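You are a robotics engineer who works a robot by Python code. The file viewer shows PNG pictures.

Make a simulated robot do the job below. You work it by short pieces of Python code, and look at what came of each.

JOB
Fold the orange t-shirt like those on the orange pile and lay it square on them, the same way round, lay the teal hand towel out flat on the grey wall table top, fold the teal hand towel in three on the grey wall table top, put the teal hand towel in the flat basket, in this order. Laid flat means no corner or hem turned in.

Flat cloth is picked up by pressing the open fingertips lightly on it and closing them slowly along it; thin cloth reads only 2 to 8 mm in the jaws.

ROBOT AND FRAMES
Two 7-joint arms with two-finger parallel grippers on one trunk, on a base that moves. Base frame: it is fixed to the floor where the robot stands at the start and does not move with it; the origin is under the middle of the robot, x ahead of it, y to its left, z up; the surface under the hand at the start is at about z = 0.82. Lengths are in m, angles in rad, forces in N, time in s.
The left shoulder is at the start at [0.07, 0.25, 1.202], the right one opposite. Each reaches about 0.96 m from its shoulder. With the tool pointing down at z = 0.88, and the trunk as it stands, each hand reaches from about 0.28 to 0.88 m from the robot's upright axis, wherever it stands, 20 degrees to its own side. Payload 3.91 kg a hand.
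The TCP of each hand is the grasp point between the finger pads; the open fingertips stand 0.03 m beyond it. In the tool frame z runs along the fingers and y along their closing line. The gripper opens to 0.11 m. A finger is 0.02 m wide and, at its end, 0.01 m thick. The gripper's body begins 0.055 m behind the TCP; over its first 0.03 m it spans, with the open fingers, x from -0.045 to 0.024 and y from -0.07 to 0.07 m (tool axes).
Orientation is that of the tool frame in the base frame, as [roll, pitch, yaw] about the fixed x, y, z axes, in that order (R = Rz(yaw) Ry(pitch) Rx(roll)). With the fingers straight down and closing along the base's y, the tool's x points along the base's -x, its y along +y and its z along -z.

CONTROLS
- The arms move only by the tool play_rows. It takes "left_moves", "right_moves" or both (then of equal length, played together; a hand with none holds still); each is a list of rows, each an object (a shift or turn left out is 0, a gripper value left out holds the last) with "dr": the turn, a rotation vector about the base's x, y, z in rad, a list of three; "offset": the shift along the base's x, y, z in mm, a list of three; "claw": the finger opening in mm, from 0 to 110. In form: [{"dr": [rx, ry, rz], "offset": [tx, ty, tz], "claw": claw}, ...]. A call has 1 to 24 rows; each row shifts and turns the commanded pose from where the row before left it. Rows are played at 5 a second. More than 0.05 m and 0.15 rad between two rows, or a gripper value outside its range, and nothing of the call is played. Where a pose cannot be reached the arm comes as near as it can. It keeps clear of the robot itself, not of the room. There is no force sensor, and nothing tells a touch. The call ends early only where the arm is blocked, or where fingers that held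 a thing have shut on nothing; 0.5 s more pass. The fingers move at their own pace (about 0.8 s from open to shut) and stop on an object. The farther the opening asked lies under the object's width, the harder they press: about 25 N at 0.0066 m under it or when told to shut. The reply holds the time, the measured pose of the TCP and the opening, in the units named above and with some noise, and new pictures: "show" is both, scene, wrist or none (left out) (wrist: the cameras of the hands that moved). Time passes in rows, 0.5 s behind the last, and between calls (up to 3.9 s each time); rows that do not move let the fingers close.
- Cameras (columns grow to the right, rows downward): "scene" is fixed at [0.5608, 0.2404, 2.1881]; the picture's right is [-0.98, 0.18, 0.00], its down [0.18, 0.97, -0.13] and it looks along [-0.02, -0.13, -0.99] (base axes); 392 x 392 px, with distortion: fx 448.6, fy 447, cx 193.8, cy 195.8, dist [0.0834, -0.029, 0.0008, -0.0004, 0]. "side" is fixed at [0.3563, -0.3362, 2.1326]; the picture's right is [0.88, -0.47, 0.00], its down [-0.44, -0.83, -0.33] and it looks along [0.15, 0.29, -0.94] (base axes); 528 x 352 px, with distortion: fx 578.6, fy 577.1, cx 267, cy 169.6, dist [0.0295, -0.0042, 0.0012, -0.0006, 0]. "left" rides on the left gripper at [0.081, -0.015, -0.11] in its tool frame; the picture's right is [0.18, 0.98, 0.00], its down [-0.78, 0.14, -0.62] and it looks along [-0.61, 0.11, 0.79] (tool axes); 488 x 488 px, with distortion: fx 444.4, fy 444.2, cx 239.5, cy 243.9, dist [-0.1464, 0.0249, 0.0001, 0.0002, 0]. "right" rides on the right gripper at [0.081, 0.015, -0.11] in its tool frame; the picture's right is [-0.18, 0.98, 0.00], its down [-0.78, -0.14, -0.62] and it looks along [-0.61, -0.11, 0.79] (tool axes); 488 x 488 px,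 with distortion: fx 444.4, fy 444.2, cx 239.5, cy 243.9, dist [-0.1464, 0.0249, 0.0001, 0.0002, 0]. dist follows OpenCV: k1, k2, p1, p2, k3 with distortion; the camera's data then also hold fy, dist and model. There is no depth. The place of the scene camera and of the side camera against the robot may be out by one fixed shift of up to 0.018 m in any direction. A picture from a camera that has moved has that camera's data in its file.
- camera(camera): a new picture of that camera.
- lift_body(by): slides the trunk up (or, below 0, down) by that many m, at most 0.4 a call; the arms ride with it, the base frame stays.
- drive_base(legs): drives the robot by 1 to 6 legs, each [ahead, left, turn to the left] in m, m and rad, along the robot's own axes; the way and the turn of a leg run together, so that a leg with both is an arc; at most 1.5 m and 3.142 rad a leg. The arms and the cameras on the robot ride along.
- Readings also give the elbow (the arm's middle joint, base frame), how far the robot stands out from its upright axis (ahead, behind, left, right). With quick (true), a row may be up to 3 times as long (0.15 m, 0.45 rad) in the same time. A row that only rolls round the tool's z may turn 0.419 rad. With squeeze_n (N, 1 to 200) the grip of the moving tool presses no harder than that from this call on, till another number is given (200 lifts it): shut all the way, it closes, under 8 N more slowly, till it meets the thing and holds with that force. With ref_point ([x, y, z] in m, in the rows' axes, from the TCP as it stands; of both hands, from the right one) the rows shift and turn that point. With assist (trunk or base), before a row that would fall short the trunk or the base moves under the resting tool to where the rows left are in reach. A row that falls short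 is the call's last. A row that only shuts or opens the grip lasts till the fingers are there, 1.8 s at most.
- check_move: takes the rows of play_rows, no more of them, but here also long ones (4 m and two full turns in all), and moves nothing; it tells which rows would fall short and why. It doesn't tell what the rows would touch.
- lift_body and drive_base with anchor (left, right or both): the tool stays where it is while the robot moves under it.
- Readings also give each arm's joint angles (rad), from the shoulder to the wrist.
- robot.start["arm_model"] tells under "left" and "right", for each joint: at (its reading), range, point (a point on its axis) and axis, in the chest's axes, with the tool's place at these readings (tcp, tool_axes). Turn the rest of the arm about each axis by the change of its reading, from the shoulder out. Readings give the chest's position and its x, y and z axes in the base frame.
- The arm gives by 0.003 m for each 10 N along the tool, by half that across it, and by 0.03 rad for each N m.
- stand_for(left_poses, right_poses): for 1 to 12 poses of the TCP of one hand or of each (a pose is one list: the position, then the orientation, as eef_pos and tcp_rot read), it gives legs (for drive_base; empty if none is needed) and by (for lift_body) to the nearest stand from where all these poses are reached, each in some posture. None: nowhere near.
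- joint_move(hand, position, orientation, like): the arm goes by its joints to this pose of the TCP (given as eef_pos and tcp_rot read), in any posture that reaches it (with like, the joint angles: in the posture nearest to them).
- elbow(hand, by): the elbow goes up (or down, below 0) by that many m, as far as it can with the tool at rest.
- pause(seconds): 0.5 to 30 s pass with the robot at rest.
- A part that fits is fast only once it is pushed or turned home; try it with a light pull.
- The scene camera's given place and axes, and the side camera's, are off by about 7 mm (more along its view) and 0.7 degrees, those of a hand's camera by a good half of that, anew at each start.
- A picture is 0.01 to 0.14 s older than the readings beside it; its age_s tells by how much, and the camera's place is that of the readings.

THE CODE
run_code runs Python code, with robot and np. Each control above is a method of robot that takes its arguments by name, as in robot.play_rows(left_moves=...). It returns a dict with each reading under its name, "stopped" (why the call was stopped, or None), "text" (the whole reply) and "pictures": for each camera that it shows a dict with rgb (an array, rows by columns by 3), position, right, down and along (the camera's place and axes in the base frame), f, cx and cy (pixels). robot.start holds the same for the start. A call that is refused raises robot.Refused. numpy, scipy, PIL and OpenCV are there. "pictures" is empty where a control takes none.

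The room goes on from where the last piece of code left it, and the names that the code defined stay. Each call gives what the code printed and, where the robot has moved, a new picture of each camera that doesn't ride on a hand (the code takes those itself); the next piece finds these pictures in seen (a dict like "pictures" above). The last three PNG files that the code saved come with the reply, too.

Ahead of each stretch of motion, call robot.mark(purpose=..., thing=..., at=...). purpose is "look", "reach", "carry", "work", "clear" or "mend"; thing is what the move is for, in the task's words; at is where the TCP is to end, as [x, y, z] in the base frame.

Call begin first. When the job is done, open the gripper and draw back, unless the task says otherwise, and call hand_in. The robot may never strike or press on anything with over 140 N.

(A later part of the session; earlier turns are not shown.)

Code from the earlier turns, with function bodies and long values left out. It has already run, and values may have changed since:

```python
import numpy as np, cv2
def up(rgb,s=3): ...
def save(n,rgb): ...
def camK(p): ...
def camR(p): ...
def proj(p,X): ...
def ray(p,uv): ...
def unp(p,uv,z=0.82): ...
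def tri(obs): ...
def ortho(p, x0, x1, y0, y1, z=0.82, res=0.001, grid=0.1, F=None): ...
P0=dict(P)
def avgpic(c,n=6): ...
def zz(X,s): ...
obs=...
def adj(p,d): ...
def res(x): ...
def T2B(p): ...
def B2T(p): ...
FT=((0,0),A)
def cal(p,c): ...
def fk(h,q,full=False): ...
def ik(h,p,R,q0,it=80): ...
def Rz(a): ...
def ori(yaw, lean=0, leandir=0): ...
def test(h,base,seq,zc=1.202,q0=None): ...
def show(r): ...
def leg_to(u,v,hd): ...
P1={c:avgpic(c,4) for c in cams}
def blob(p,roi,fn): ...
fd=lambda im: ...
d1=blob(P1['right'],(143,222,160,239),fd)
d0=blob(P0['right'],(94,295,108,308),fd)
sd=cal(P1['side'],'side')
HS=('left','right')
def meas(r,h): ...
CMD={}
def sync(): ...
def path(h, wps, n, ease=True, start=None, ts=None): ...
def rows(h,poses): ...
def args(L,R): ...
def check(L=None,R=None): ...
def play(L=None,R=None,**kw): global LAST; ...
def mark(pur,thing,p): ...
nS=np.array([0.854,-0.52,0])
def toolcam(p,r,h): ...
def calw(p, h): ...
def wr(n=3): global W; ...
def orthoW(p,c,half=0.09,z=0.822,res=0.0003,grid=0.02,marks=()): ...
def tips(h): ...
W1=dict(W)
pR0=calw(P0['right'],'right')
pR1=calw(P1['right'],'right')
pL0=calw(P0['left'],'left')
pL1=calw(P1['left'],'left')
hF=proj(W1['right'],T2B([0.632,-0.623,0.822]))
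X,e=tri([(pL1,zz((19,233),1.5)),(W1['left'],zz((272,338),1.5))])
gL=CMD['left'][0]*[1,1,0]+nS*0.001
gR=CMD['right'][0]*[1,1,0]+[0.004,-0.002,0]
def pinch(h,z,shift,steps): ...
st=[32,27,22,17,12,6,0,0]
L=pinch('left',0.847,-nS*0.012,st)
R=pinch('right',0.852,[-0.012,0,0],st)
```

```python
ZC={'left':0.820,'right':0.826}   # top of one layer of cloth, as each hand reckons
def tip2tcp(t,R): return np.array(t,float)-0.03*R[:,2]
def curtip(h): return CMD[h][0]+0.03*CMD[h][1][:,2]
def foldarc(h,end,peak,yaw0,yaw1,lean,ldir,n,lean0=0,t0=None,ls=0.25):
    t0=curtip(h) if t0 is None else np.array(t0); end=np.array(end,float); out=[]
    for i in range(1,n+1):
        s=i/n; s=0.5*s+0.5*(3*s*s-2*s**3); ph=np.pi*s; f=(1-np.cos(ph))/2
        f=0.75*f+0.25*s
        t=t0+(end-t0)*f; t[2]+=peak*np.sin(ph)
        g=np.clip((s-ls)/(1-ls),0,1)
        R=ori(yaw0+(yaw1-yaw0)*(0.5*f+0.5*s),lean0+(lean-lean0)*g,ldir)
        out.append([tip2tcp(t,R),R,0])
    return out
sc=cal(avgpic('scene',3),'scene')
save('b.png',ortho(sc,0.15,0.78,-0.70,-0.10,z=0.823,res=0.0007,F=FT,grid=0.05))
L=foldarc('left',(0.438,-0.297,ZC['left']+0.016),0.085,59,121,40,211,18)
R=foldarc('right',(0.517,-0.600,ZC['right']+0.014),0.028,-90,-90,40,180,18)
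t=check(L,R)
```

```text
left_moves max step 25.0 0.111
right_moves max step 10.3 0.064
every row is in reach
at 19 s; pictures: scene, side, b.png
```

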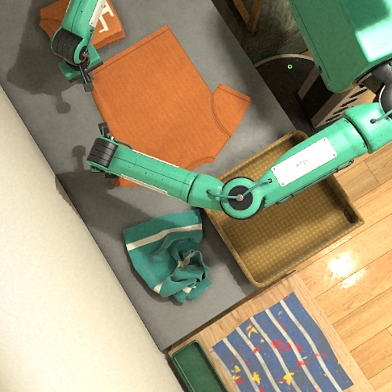

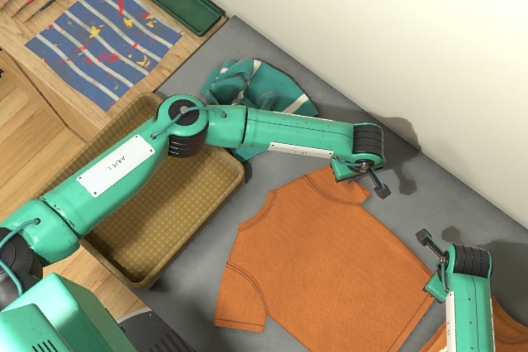

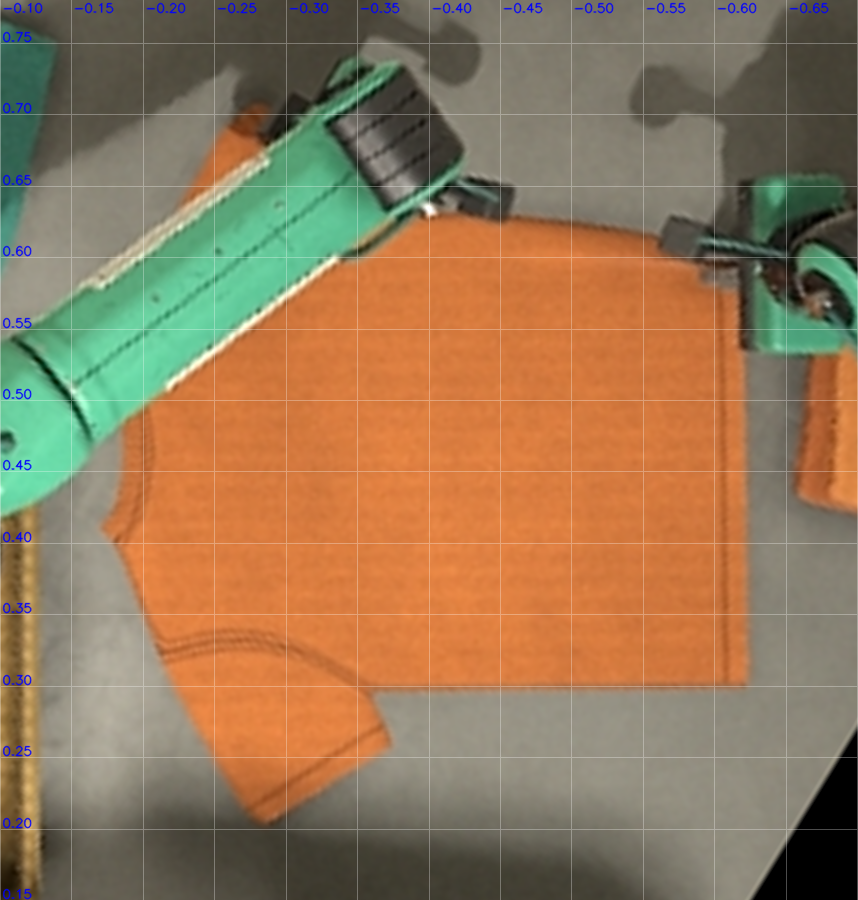

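```python
L=foldarc('left',(0.444,-0.298,ZC['left']+0.016),0.085,59,121,40,211,18)
R=foldarc('right',(0.522,-0.600,ZC['right']+0.014),0.026,-90,-90,40,180,18)
mark('work','orange t-shirt',L[-1][0])
play(L,R); wr()
def tops(z=0.826,box=(0.15,0.78,-0.70,-0.10),res=0.0008,name='b.png'):
    global sc,sd
    sc=cal(avgpic('scene',3),'scene'); sd=cal(avgpic('side',3),'side')
    save(name,np.hstack([ortho(p,*box,z=z,res=res,F=FT,grid=0.05) for p in(sc,sd)]))
def wrs(name='a.png'): save(name,up(np.hstack([W['left']['rgb'],W['right']['rgb']]),1.5))
wrs(); tops()
```

```text
left T [ 0.4258 -0.3074  0.8596] open 0.0035 q [ 1.48  0.09 -2.02  1.87 -2.19  1.76  1.01] elb [ 0.44 -0.05  1.16]
right T [ 0.5013 -0.5997  0.8647] open 0.004 q [ 1.38  0.99 -1.86  1.98 -2.6   0.88 -0.27] elb [ 0.15 -0.86  1.15]
t 23.8 base [-0.0656 -0.2456] -8.58 chest z 1.2014 stopped None
   left dev mm [-1.6  0.6  0.6] deg [-0.   0.3 -0.1]
   right dev mm [-1.4  0.3  1.7] deg [ 0.   0.1 -0. ]
at 25 s; pictures: scene, side, a.png, b.png
```

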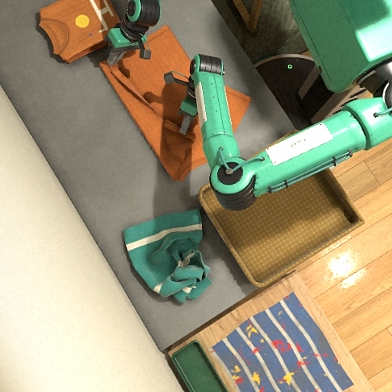

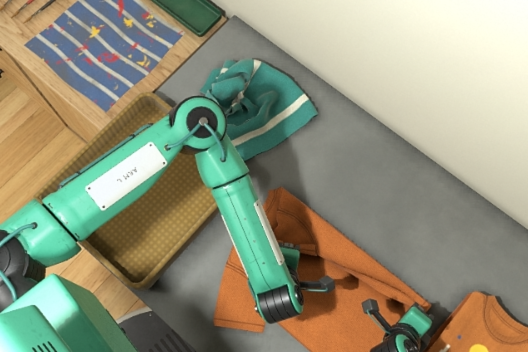

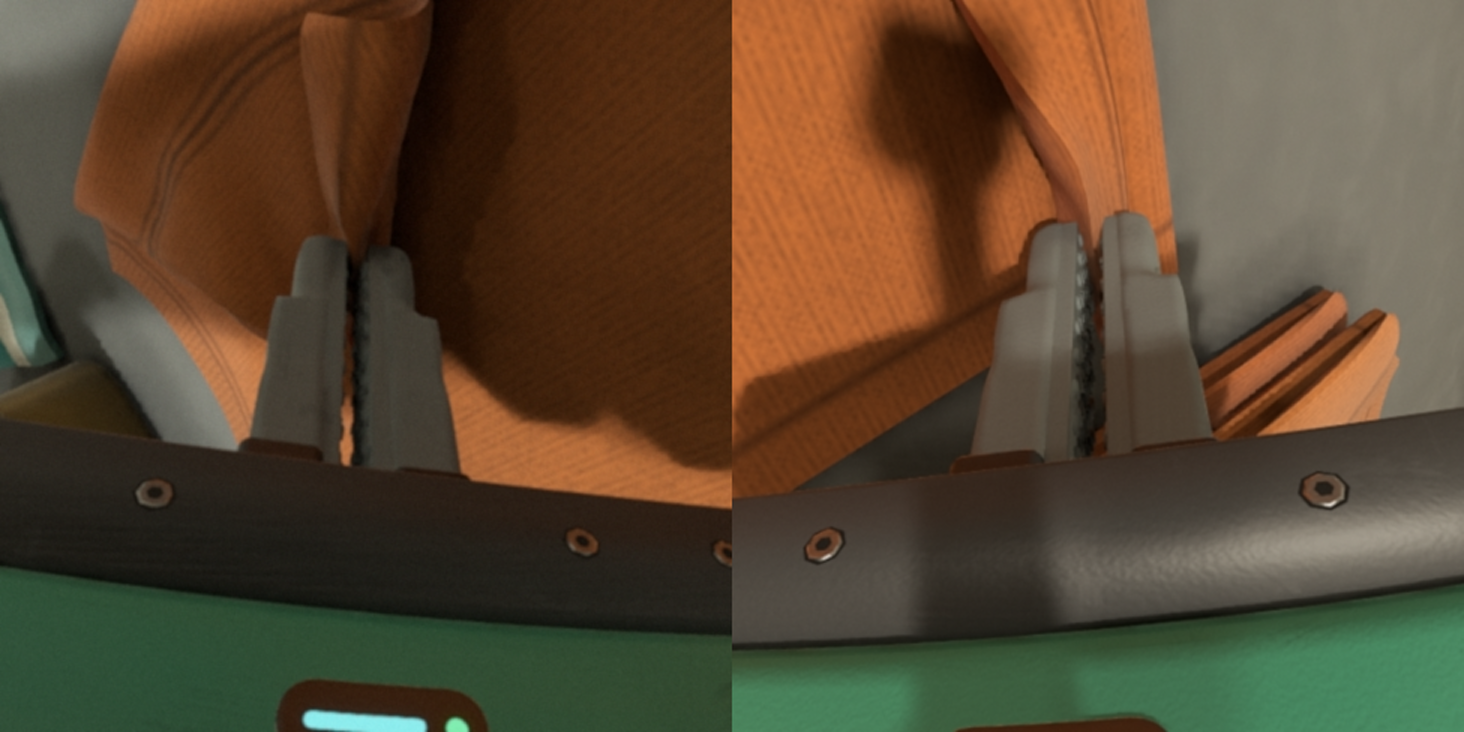

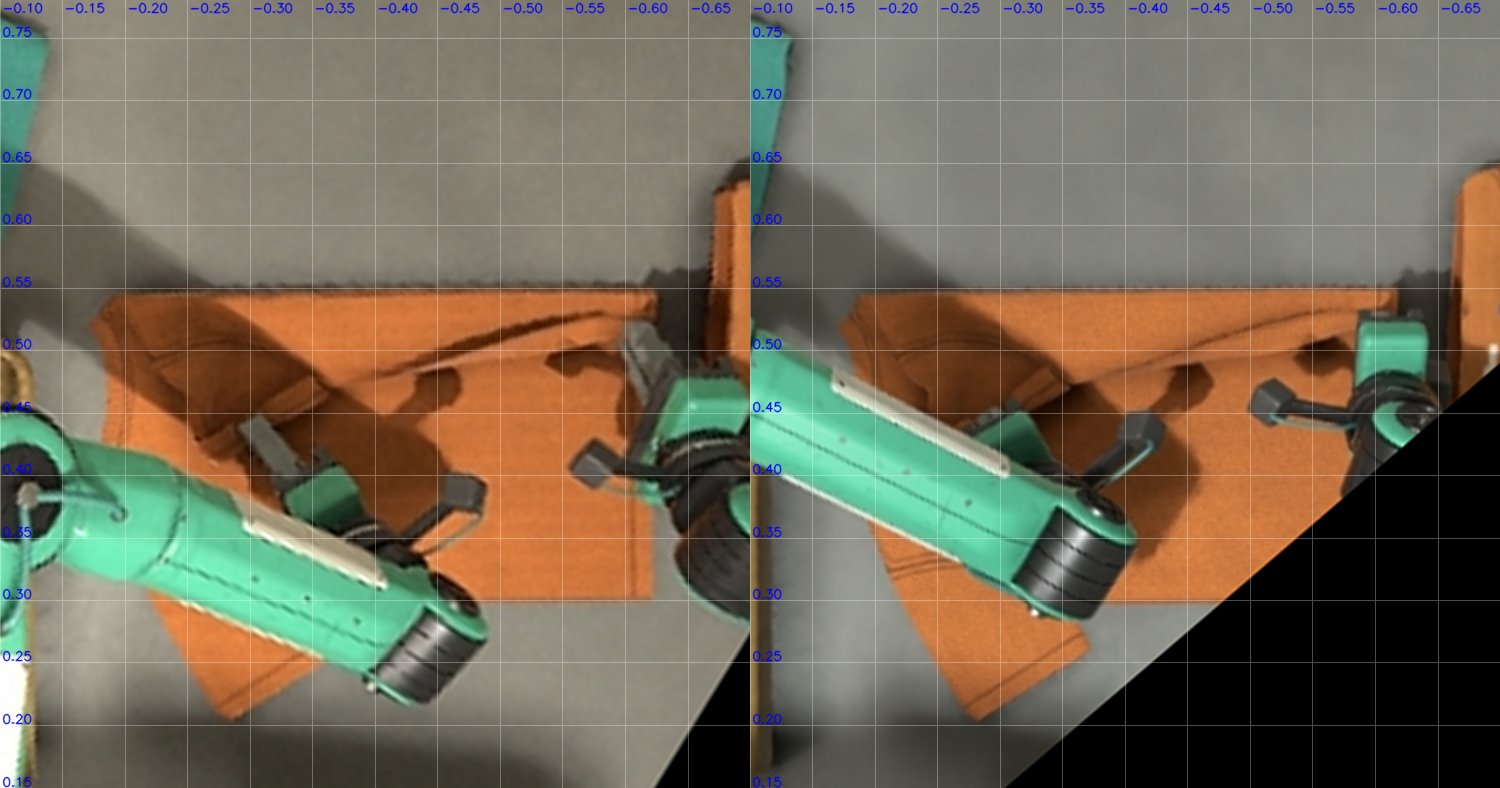

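```python
def release(h,lean,ldir,op=40,back=0.04,rise=0.03,n1=4,n2=5):
    p,R,c=CMD[h]; th=np.radians(lean); d=np.array([np.cos(np.radians(ldir)),np.sin(np.radians(ldir)),0]); upv=-np.cos(th)*d+np.sin(th)*np.array([0,0,1])
    out=[]
    for i in range(1,n1+1):
        o=4+(op-4)*i/n1; out.append([p+upv*(o-4)/2000,R,o])
    p1=out[-1][0]
    for i in range(1,n2+1):
        s=i/n2; out.append([p1+d*back*s+np.array([0,0,rise*s*s]),R,op])
    return out
L=release('left',40,211,back=0.045); R=release('right',40,180,back=0.045)
mark('clear','orange t-shirt',L[-1][0])
play(L,R); wr(); wrs(); tops()
```

```text
left T [ 0.3997 -0.3235  0.9011] open 0.0405 q [ 1.61 -0.   -2.04  1.92 -2.02  1.74  1.11] elb [ 0.44 -0.09  1.21]
right T [ 0.4708 -0.5995  0.9057] open 0.04 q [ 1.43  1.07 -1.84  2.12 -2.55  0.95 -0.29] elb [ 0.13 -0.87  1.17]
t 27.0 base [-0.0656 -0.2456] -8.58 chest z 1.2029 stopped None
   left dev mm [-1.   0.5  0.5] deg [0.3 0.1 0.3]
   right dev mm [-0.7  0.5  1.1] deg [ 0.1  0.1 -0. ]
at 27 s; pictures: scene, side, a.png, b.png
```

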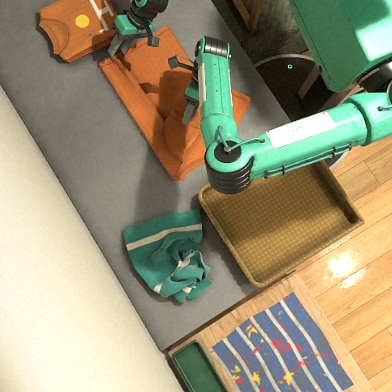

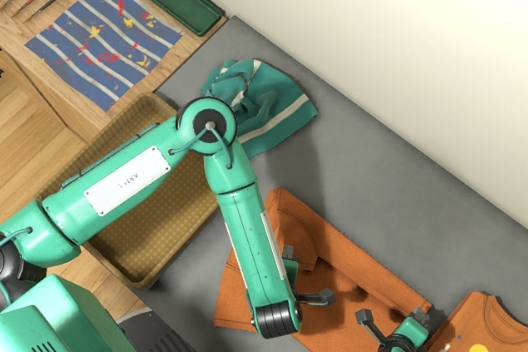

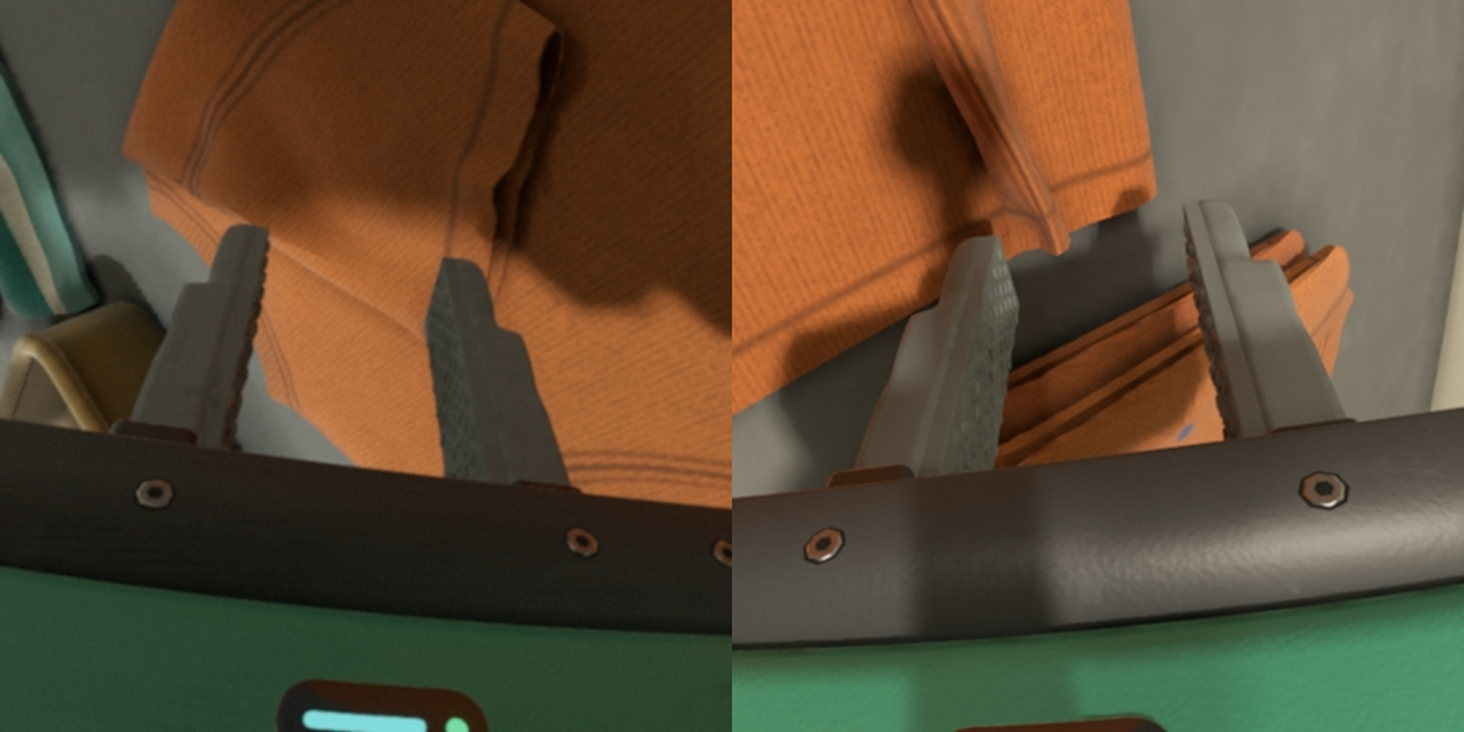

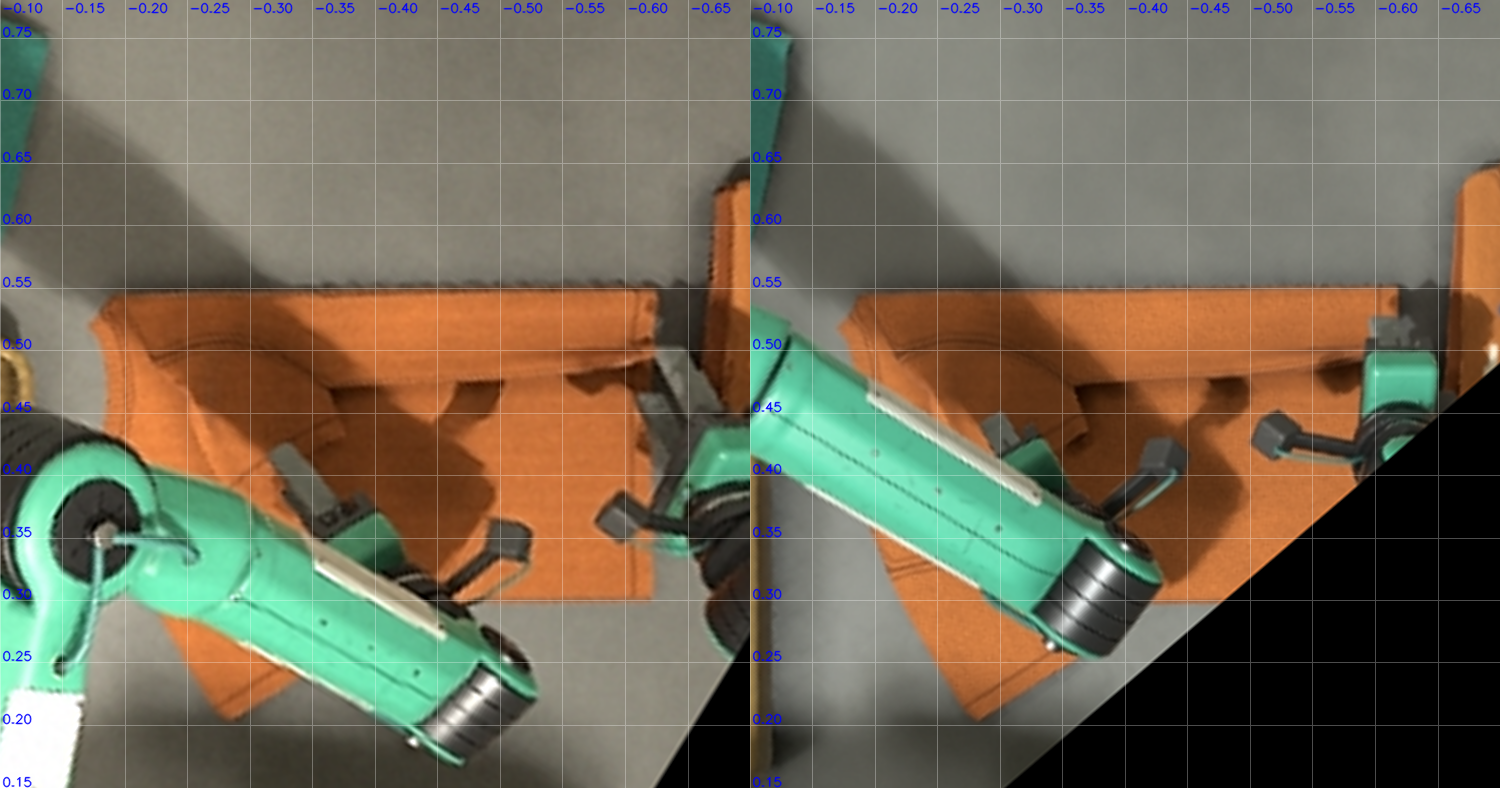

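```python
old=W['right']
LAST=robot.pause(seconds=1.5); wr()
save('a.png',up(np.hstack([old['rgb'][0:240,60:330],W['right']['rgb'][0:240,60:330]]),2.8))
save('b.png',np.hstack([orthoW(W['right'],(0.50,-0.57),z=0.83),orthoW(W['left'],(0.45,-0.29),z=0.828)]))
```

```text
at 29 s; pictures: scene, side, a.png, b.png
```

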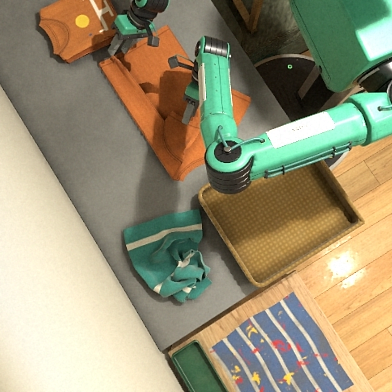

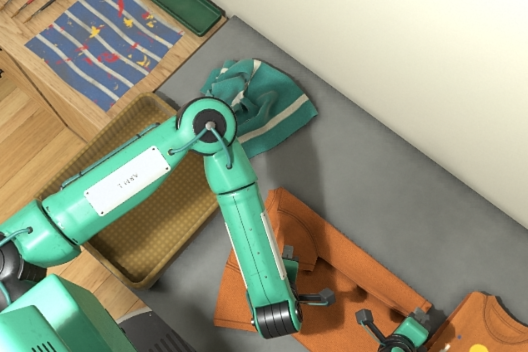

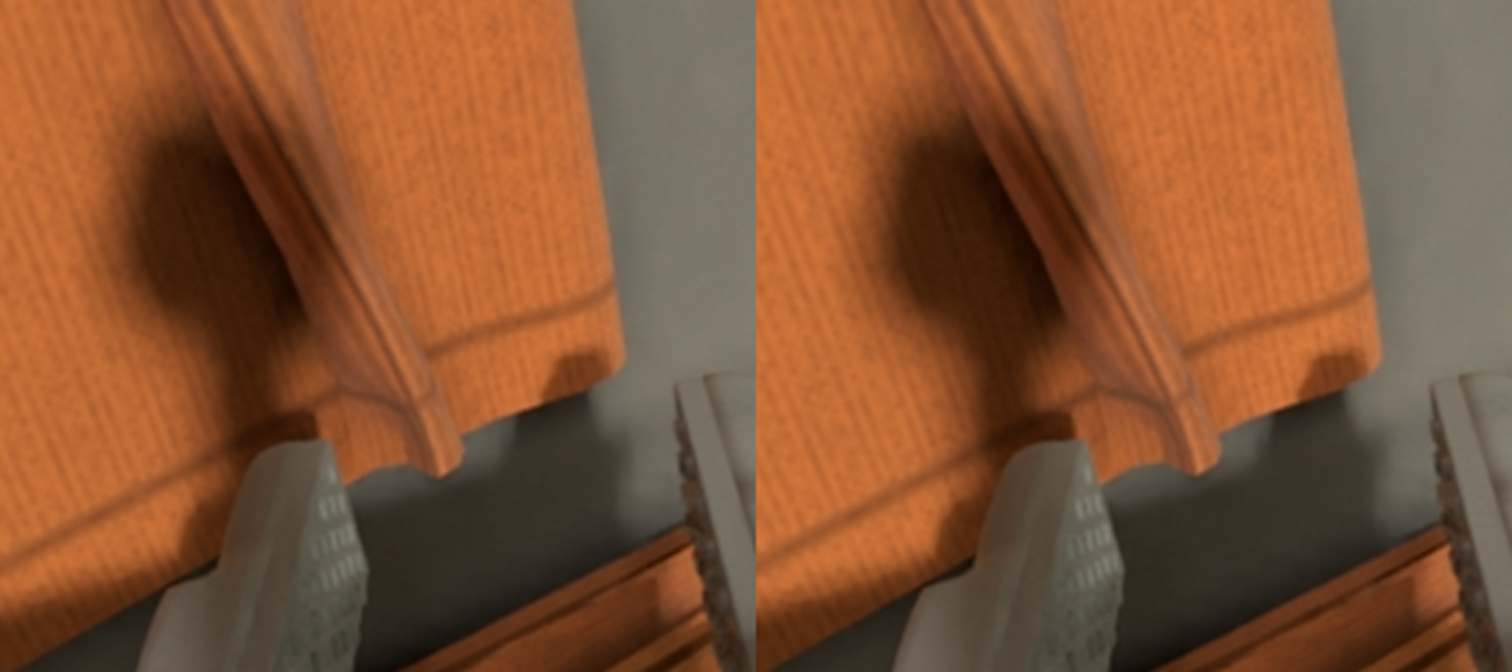

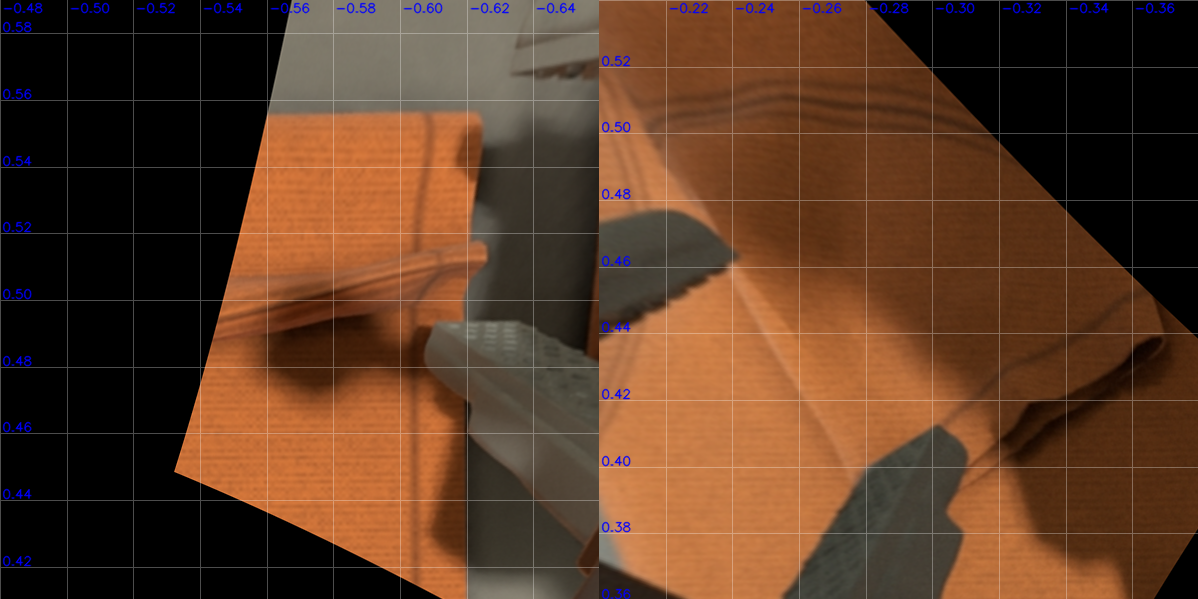

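```python
nS2=np.array([-0.854,-0.52,0]); eS2=np.array([0.226,-0.319,0])
gL=eS2-nS2*0.016; gR=np.array([0.303+0.016,-0.602,0])
R=path('right',[((0.503,-0.598,0.882),ori(-90,12,180),42),((0.497,-0.598,0.8615),ori(-90),42),((0.465,-0.598,0.860),),((0.43,-0.598,0.860),),(gR+[0.04,0,0.885],None,32),(gR+[0,0,0.882],None,28)],22,ts=[0.2,0.33,0.48,0.62,0.85,1],ease=False)
L=path('left',[(gL+[0.07,0,0.925],ori(121,12,211),34),(gL+[0,0,0.878],ori(121),28)],22)
t=check(L,R)
if 'every row' in t:
    mark('work','orange t-shirt',R[-1][0])
    play(L,R); wr(); wrs(); tops()
    save('c.png',np.hstack([orthoW(W[h],meas(LAST,h)[0],z=ZC[h],marks=tips(h)) for h in HS]))
```

```text
left_moves max step 11.3 0.044
right_moves max step 16.4 0.111
every row is in reach
left T [ 0.2382 -0.3103  0.8781] open 0.0275 q [ 1.4   0.2  -1.85  2.22 -1.9   1.43  1.18] elb [ 0.44 -0.01  1.13]
right T [ 0.3179 -0.6023  0.8839] open 0.0279 q [ 1.55  1.13 -1.95  2.22 -1.82  1.27 -0.59] elb [ 0.1  -0.88  1.19]
t 33.5 base [-0.0656 -0.2456] -8.58 chest z 1.2025 stopped None
   left dev mm [-1.4  0.3  0.1] deg [ 0.2  0.2 -0.2]
   right dev mm [-1.1 -0.3  1.9] deg [0.1 0.2 0.1]
at 34 s; pictures: scene, side, a.png, b.png, c.png
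```

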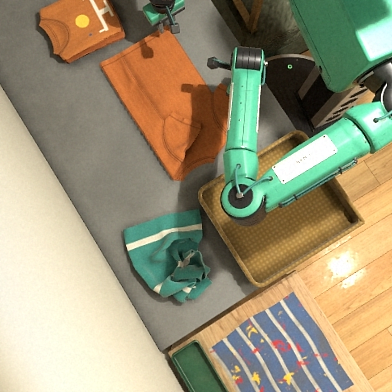

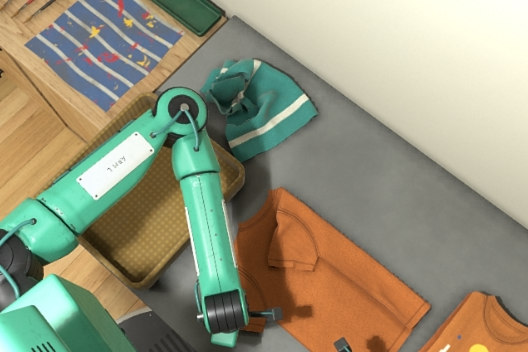

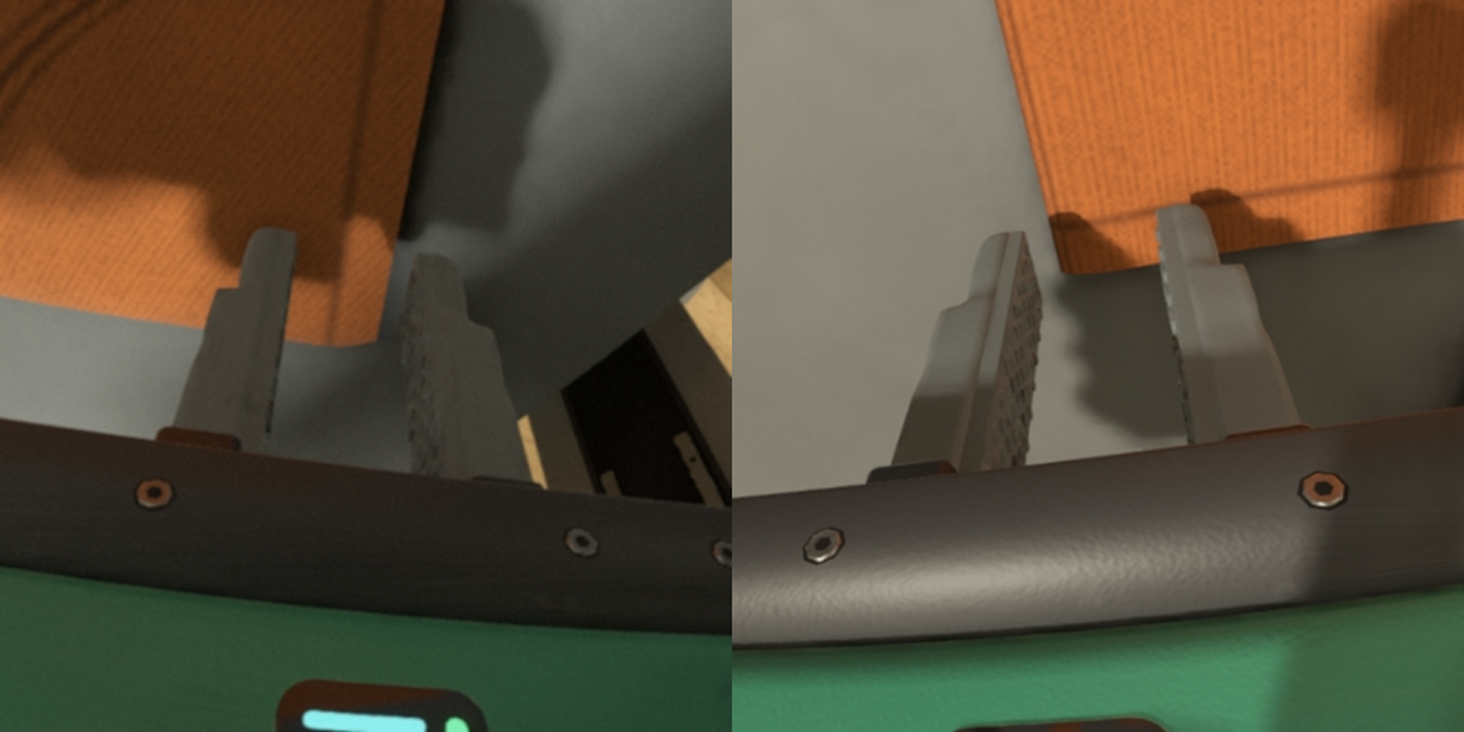

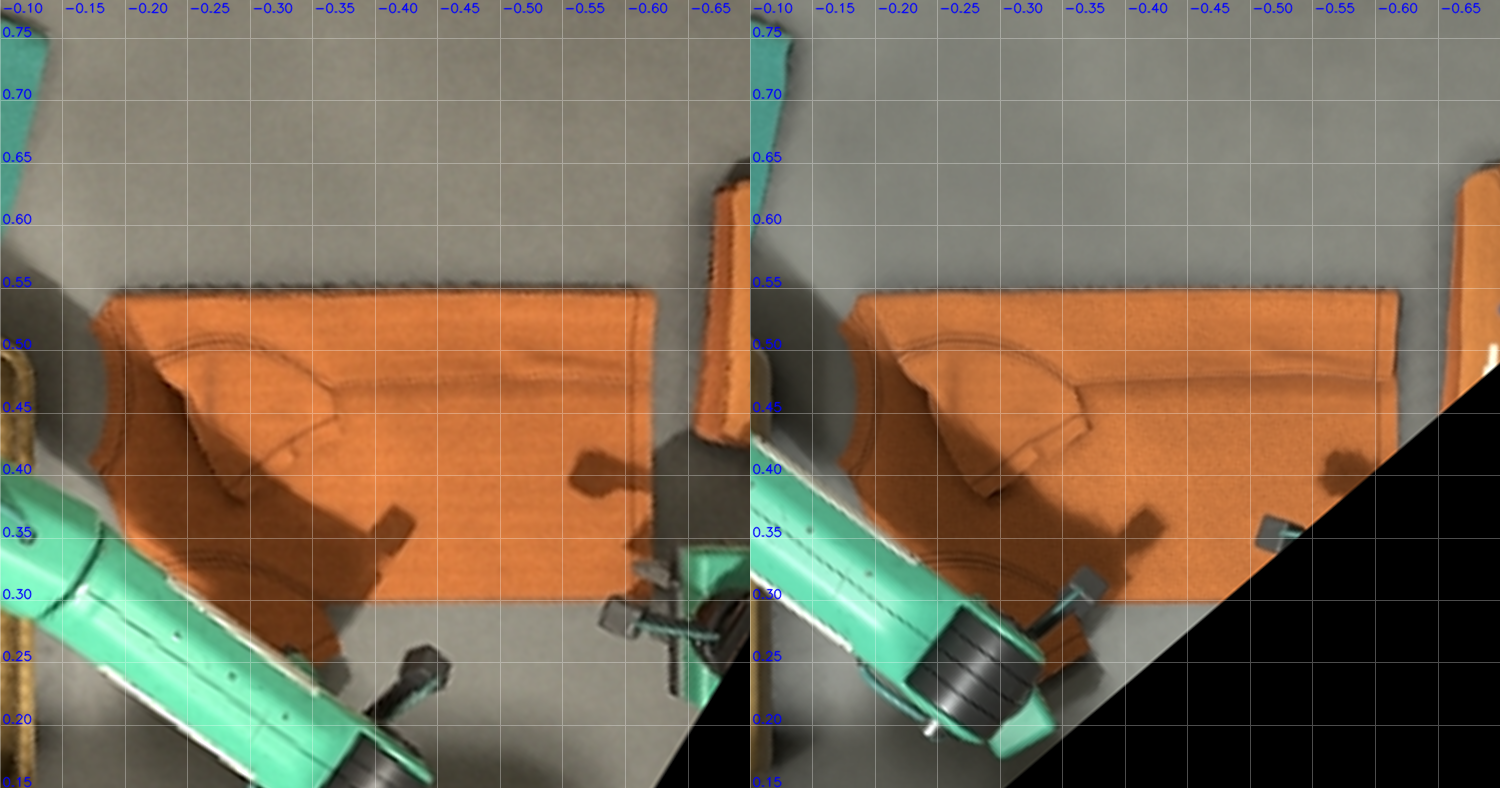

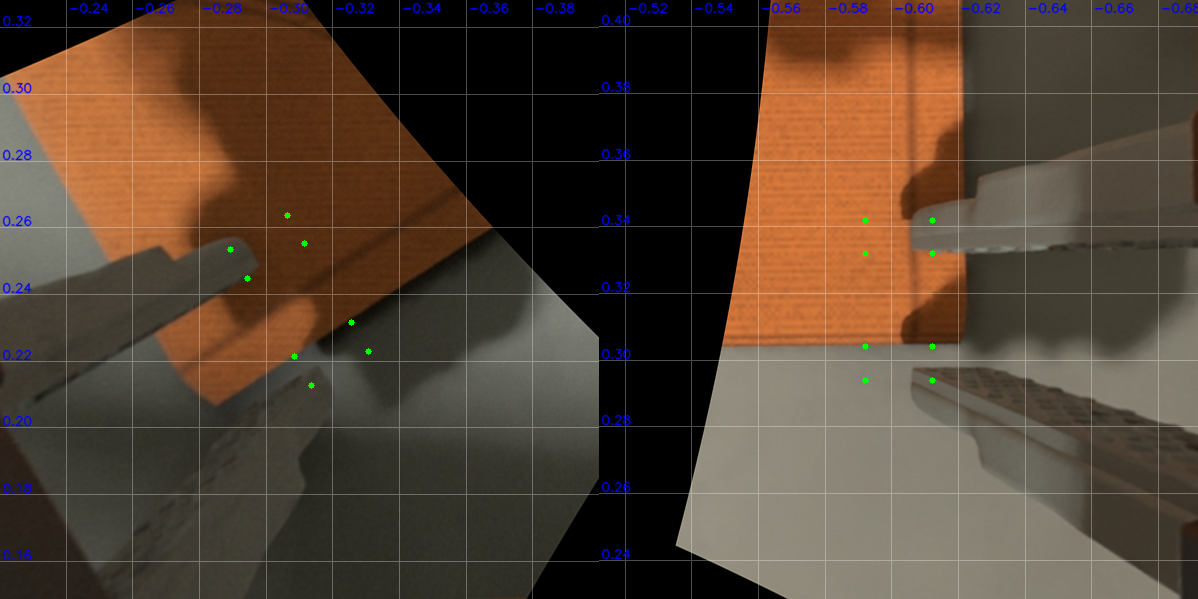

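```python
BIAS={'left':0.0005,'right':0.0015}
def touchz(h,press=0.0025):
    # commanded z that presses lightly, from the give just read
    z=meas(LAST,h)[0][2]; give=z-CMD[h][0][2]-BIAS[h]
    print(h,'give mm',round(1000*give,1))
    return (z-BIAS[h]-press if give>0.0007 else CMD[h][0][2]-0.003),give
gL=CMD['left'][0]*[1,1,0]-nS2*0.004+[0.002,-0.003,0]; gR=CMD['right'][0]*[1,1,0]+[0.004,0,0]
mark('reach','orange t-shirt',gL+[0,0,0.848])
play(path('left',[(gL+[0,0,0.847],)],4),path('right',[(gR+[0,0,0.8515],)],4))
zl,gl=touchz('left'); zr,gr=touchz('right')
if gl>0.0007 and gr>0.0007:
    st=[24,20,16,12,6,0,0]
    play(pinch('left',zl,-nS2*0.011,st),pinch('right',zr,[0.011,0,0],st))
wr(); wrs(); tops()
```

```text
left T [ 0.2428 -0.3111  0.8507] open 0.0275 q [ 1.36  0.21 -1.9   2.18 -1.96  1.4   1.15] elb [ 0.44 -0.    1.11]
right T [ 0.3214 -0.6022  0.8546] open 0.0282 q [ 1.52  1.1  -1.99  2.18 -1.87  1.2  -0.58] elb [ 0.12 -0.88  1.18]
t 34.7 base [-0.0656 -0.2456] -8.58 chest z 1.2026 stopped None
   left dev mm [-2.3  0.5  3.7] deg [ 0.1  0.1 -0.2]
   right dev mm [-1.6 -0.2  3.1] deg [0.1 0.1 0.1]
left give mm 3.2
right give mm 1.6
left T [ 0.2527 -0.3054  0.8507] open 0.0031 q [ 1.36  0.23 -1.89  2.17 -1.95  1.39  1.13] elb [0.44 0.01 1.12]
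right T [ 0.3329 -0.6017  0.8541] open 0.0015 q [ 1.52  1.08 -1.98  2.15 -1.86  1.21 -0.59] elb [ 0.12 -0.87  1.18]
t 37.1 base [-0.0656 -0.2456] -8.58 chest z 1.2023 stopped None
   left dev mm [-1.7  0.5  3. ] deg [0.3 0.1 0.1]
   right dev mm [-1.1  0.3  3.5] deg [-0.   0.1  0.1]
at 37 s; pictures: scene, side, a.png, b.png
```

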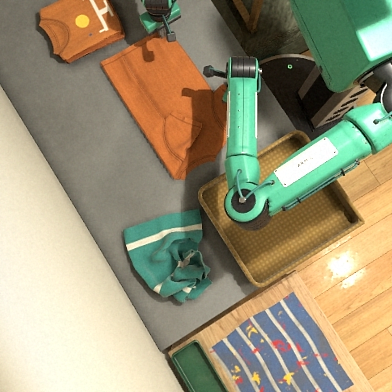

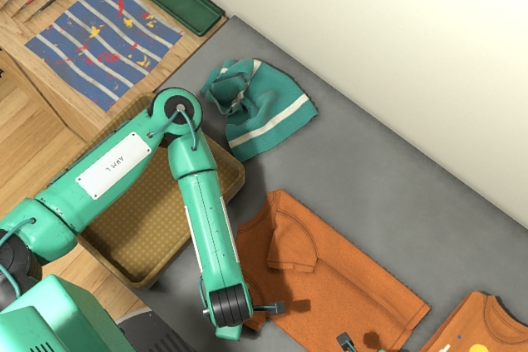

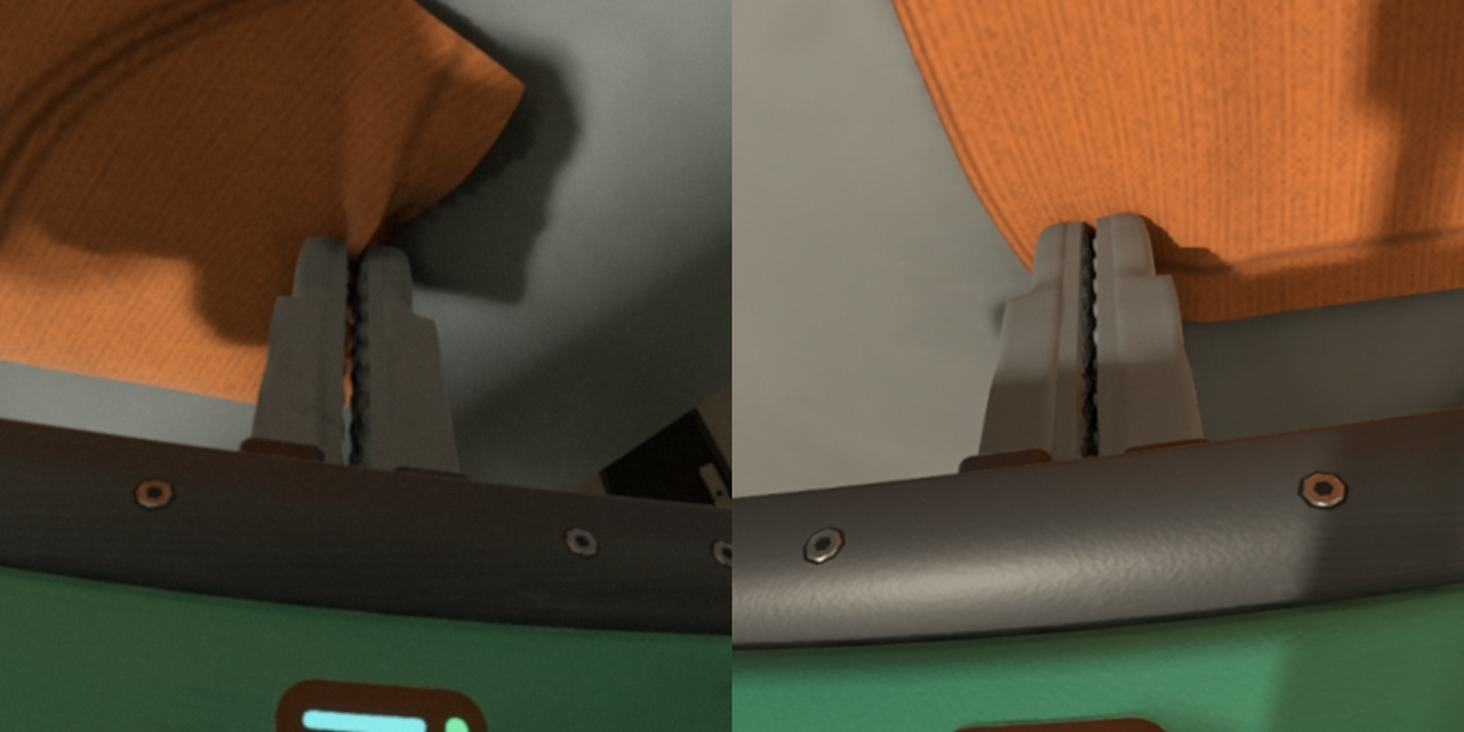

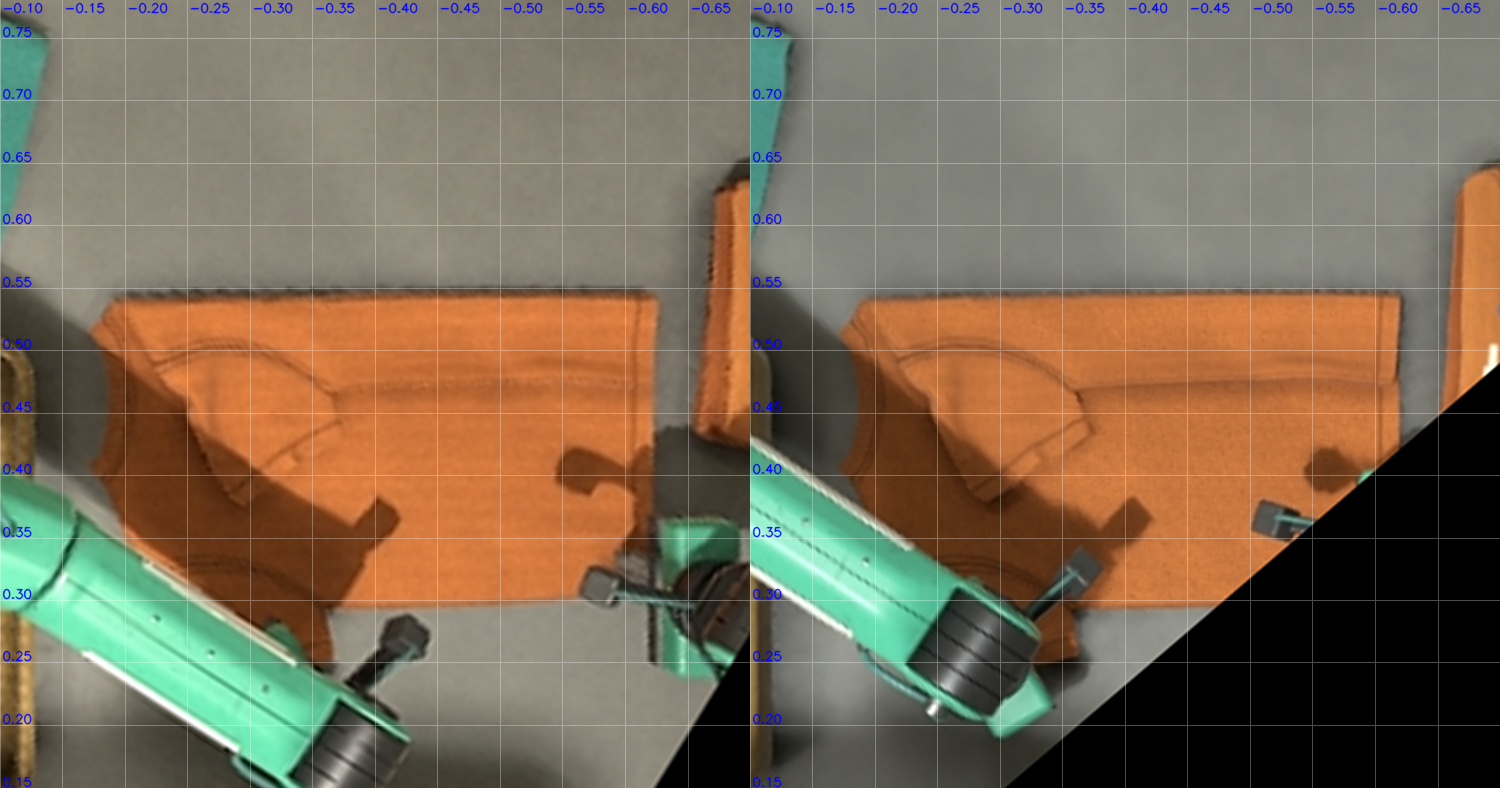

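```python
ZC['right']=0.825
L=foldarc('left',(0.476,-0.305,ZC['left']+0.019),0.085,121,59,40,-31,18)
R=foldarc('right',(0.412,-0.602,ZC['right']+0.014),0.026,-90,-90,40,0,18)
t=check(L,R)
mark('work','orange t-shirt',L[-1][0])
play(L[:4],R[:4]); wr(); wrs()
```

```text
left_moves max step 23.7 0.111
right_moves max step 9.8 0.064
every row is in reach
left T [ 0.2748 -0.3053  0.8948] open 0.0031 q [ 1.45  0.26 -1.83  2.19 -1.83  1.41  0.93] elb [0.44 0.02 1.15]
right T [ 0.3406 -0.6016  0.8665] open 0.0015 q [ 1.54  1.08 -1.96  2.14 -1.83  1.23 -0.61] elb [ 0.12 -0.87  1.19]
t 39.0 base [-0.0657 -0.2456] -8.58 chest z 1.2023 stopped None
   left dev mm [-1.5  0.5  0.8] deg [0.2 0.1 0. ]
   right dev mm [-1.   0.4  0.6] deg [-0.   0.1  0.1]
at 39 s; pictures: scene, side, a.png
```

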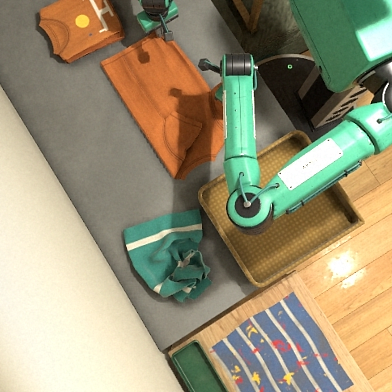

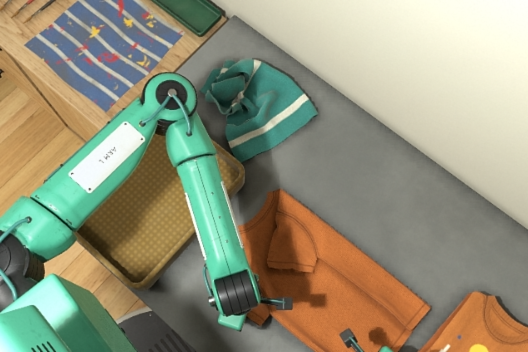

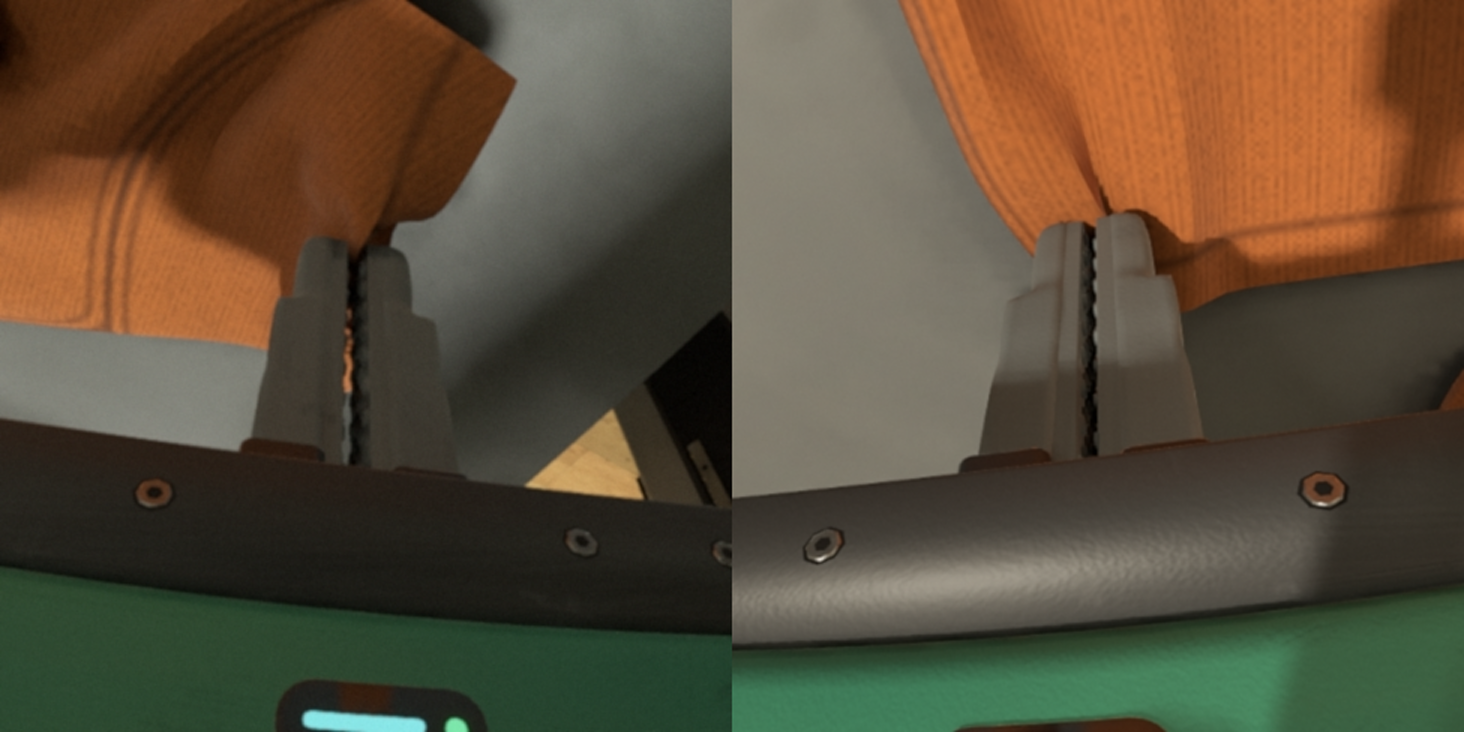

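```python
play(L[4:],R[4:]); wr(); wrs(); tops()
```

```text
left T [ 0.4913 -0.3143  0.8622] open 0.0026 q [ 1.4   0.06 -1.83  1.06 -1.2   1.83 -0.95] elb [ 0.43 -0.06  1.13]
right T [ 0.4299 -0.6017  0.8623] open 0.0015 q [ 1.48  0.66 -1.94  1.41 -1.19  1.72 -1.01] elb [ 0.26 -0.78  1.17]
t 42.3 base [-0.0656 -0.2456] -8.58 chest z 1.2019 stopped None
   left dev mm [-1.3  0.6  0.2] deg [ 0.3 -0.1  0.1]
   right dev mm [-1.4  0.3  0.3] deg [ 0.2 -0.1 -0.1]
at 42 s; pictures: scene, side, a.png, b.png
```

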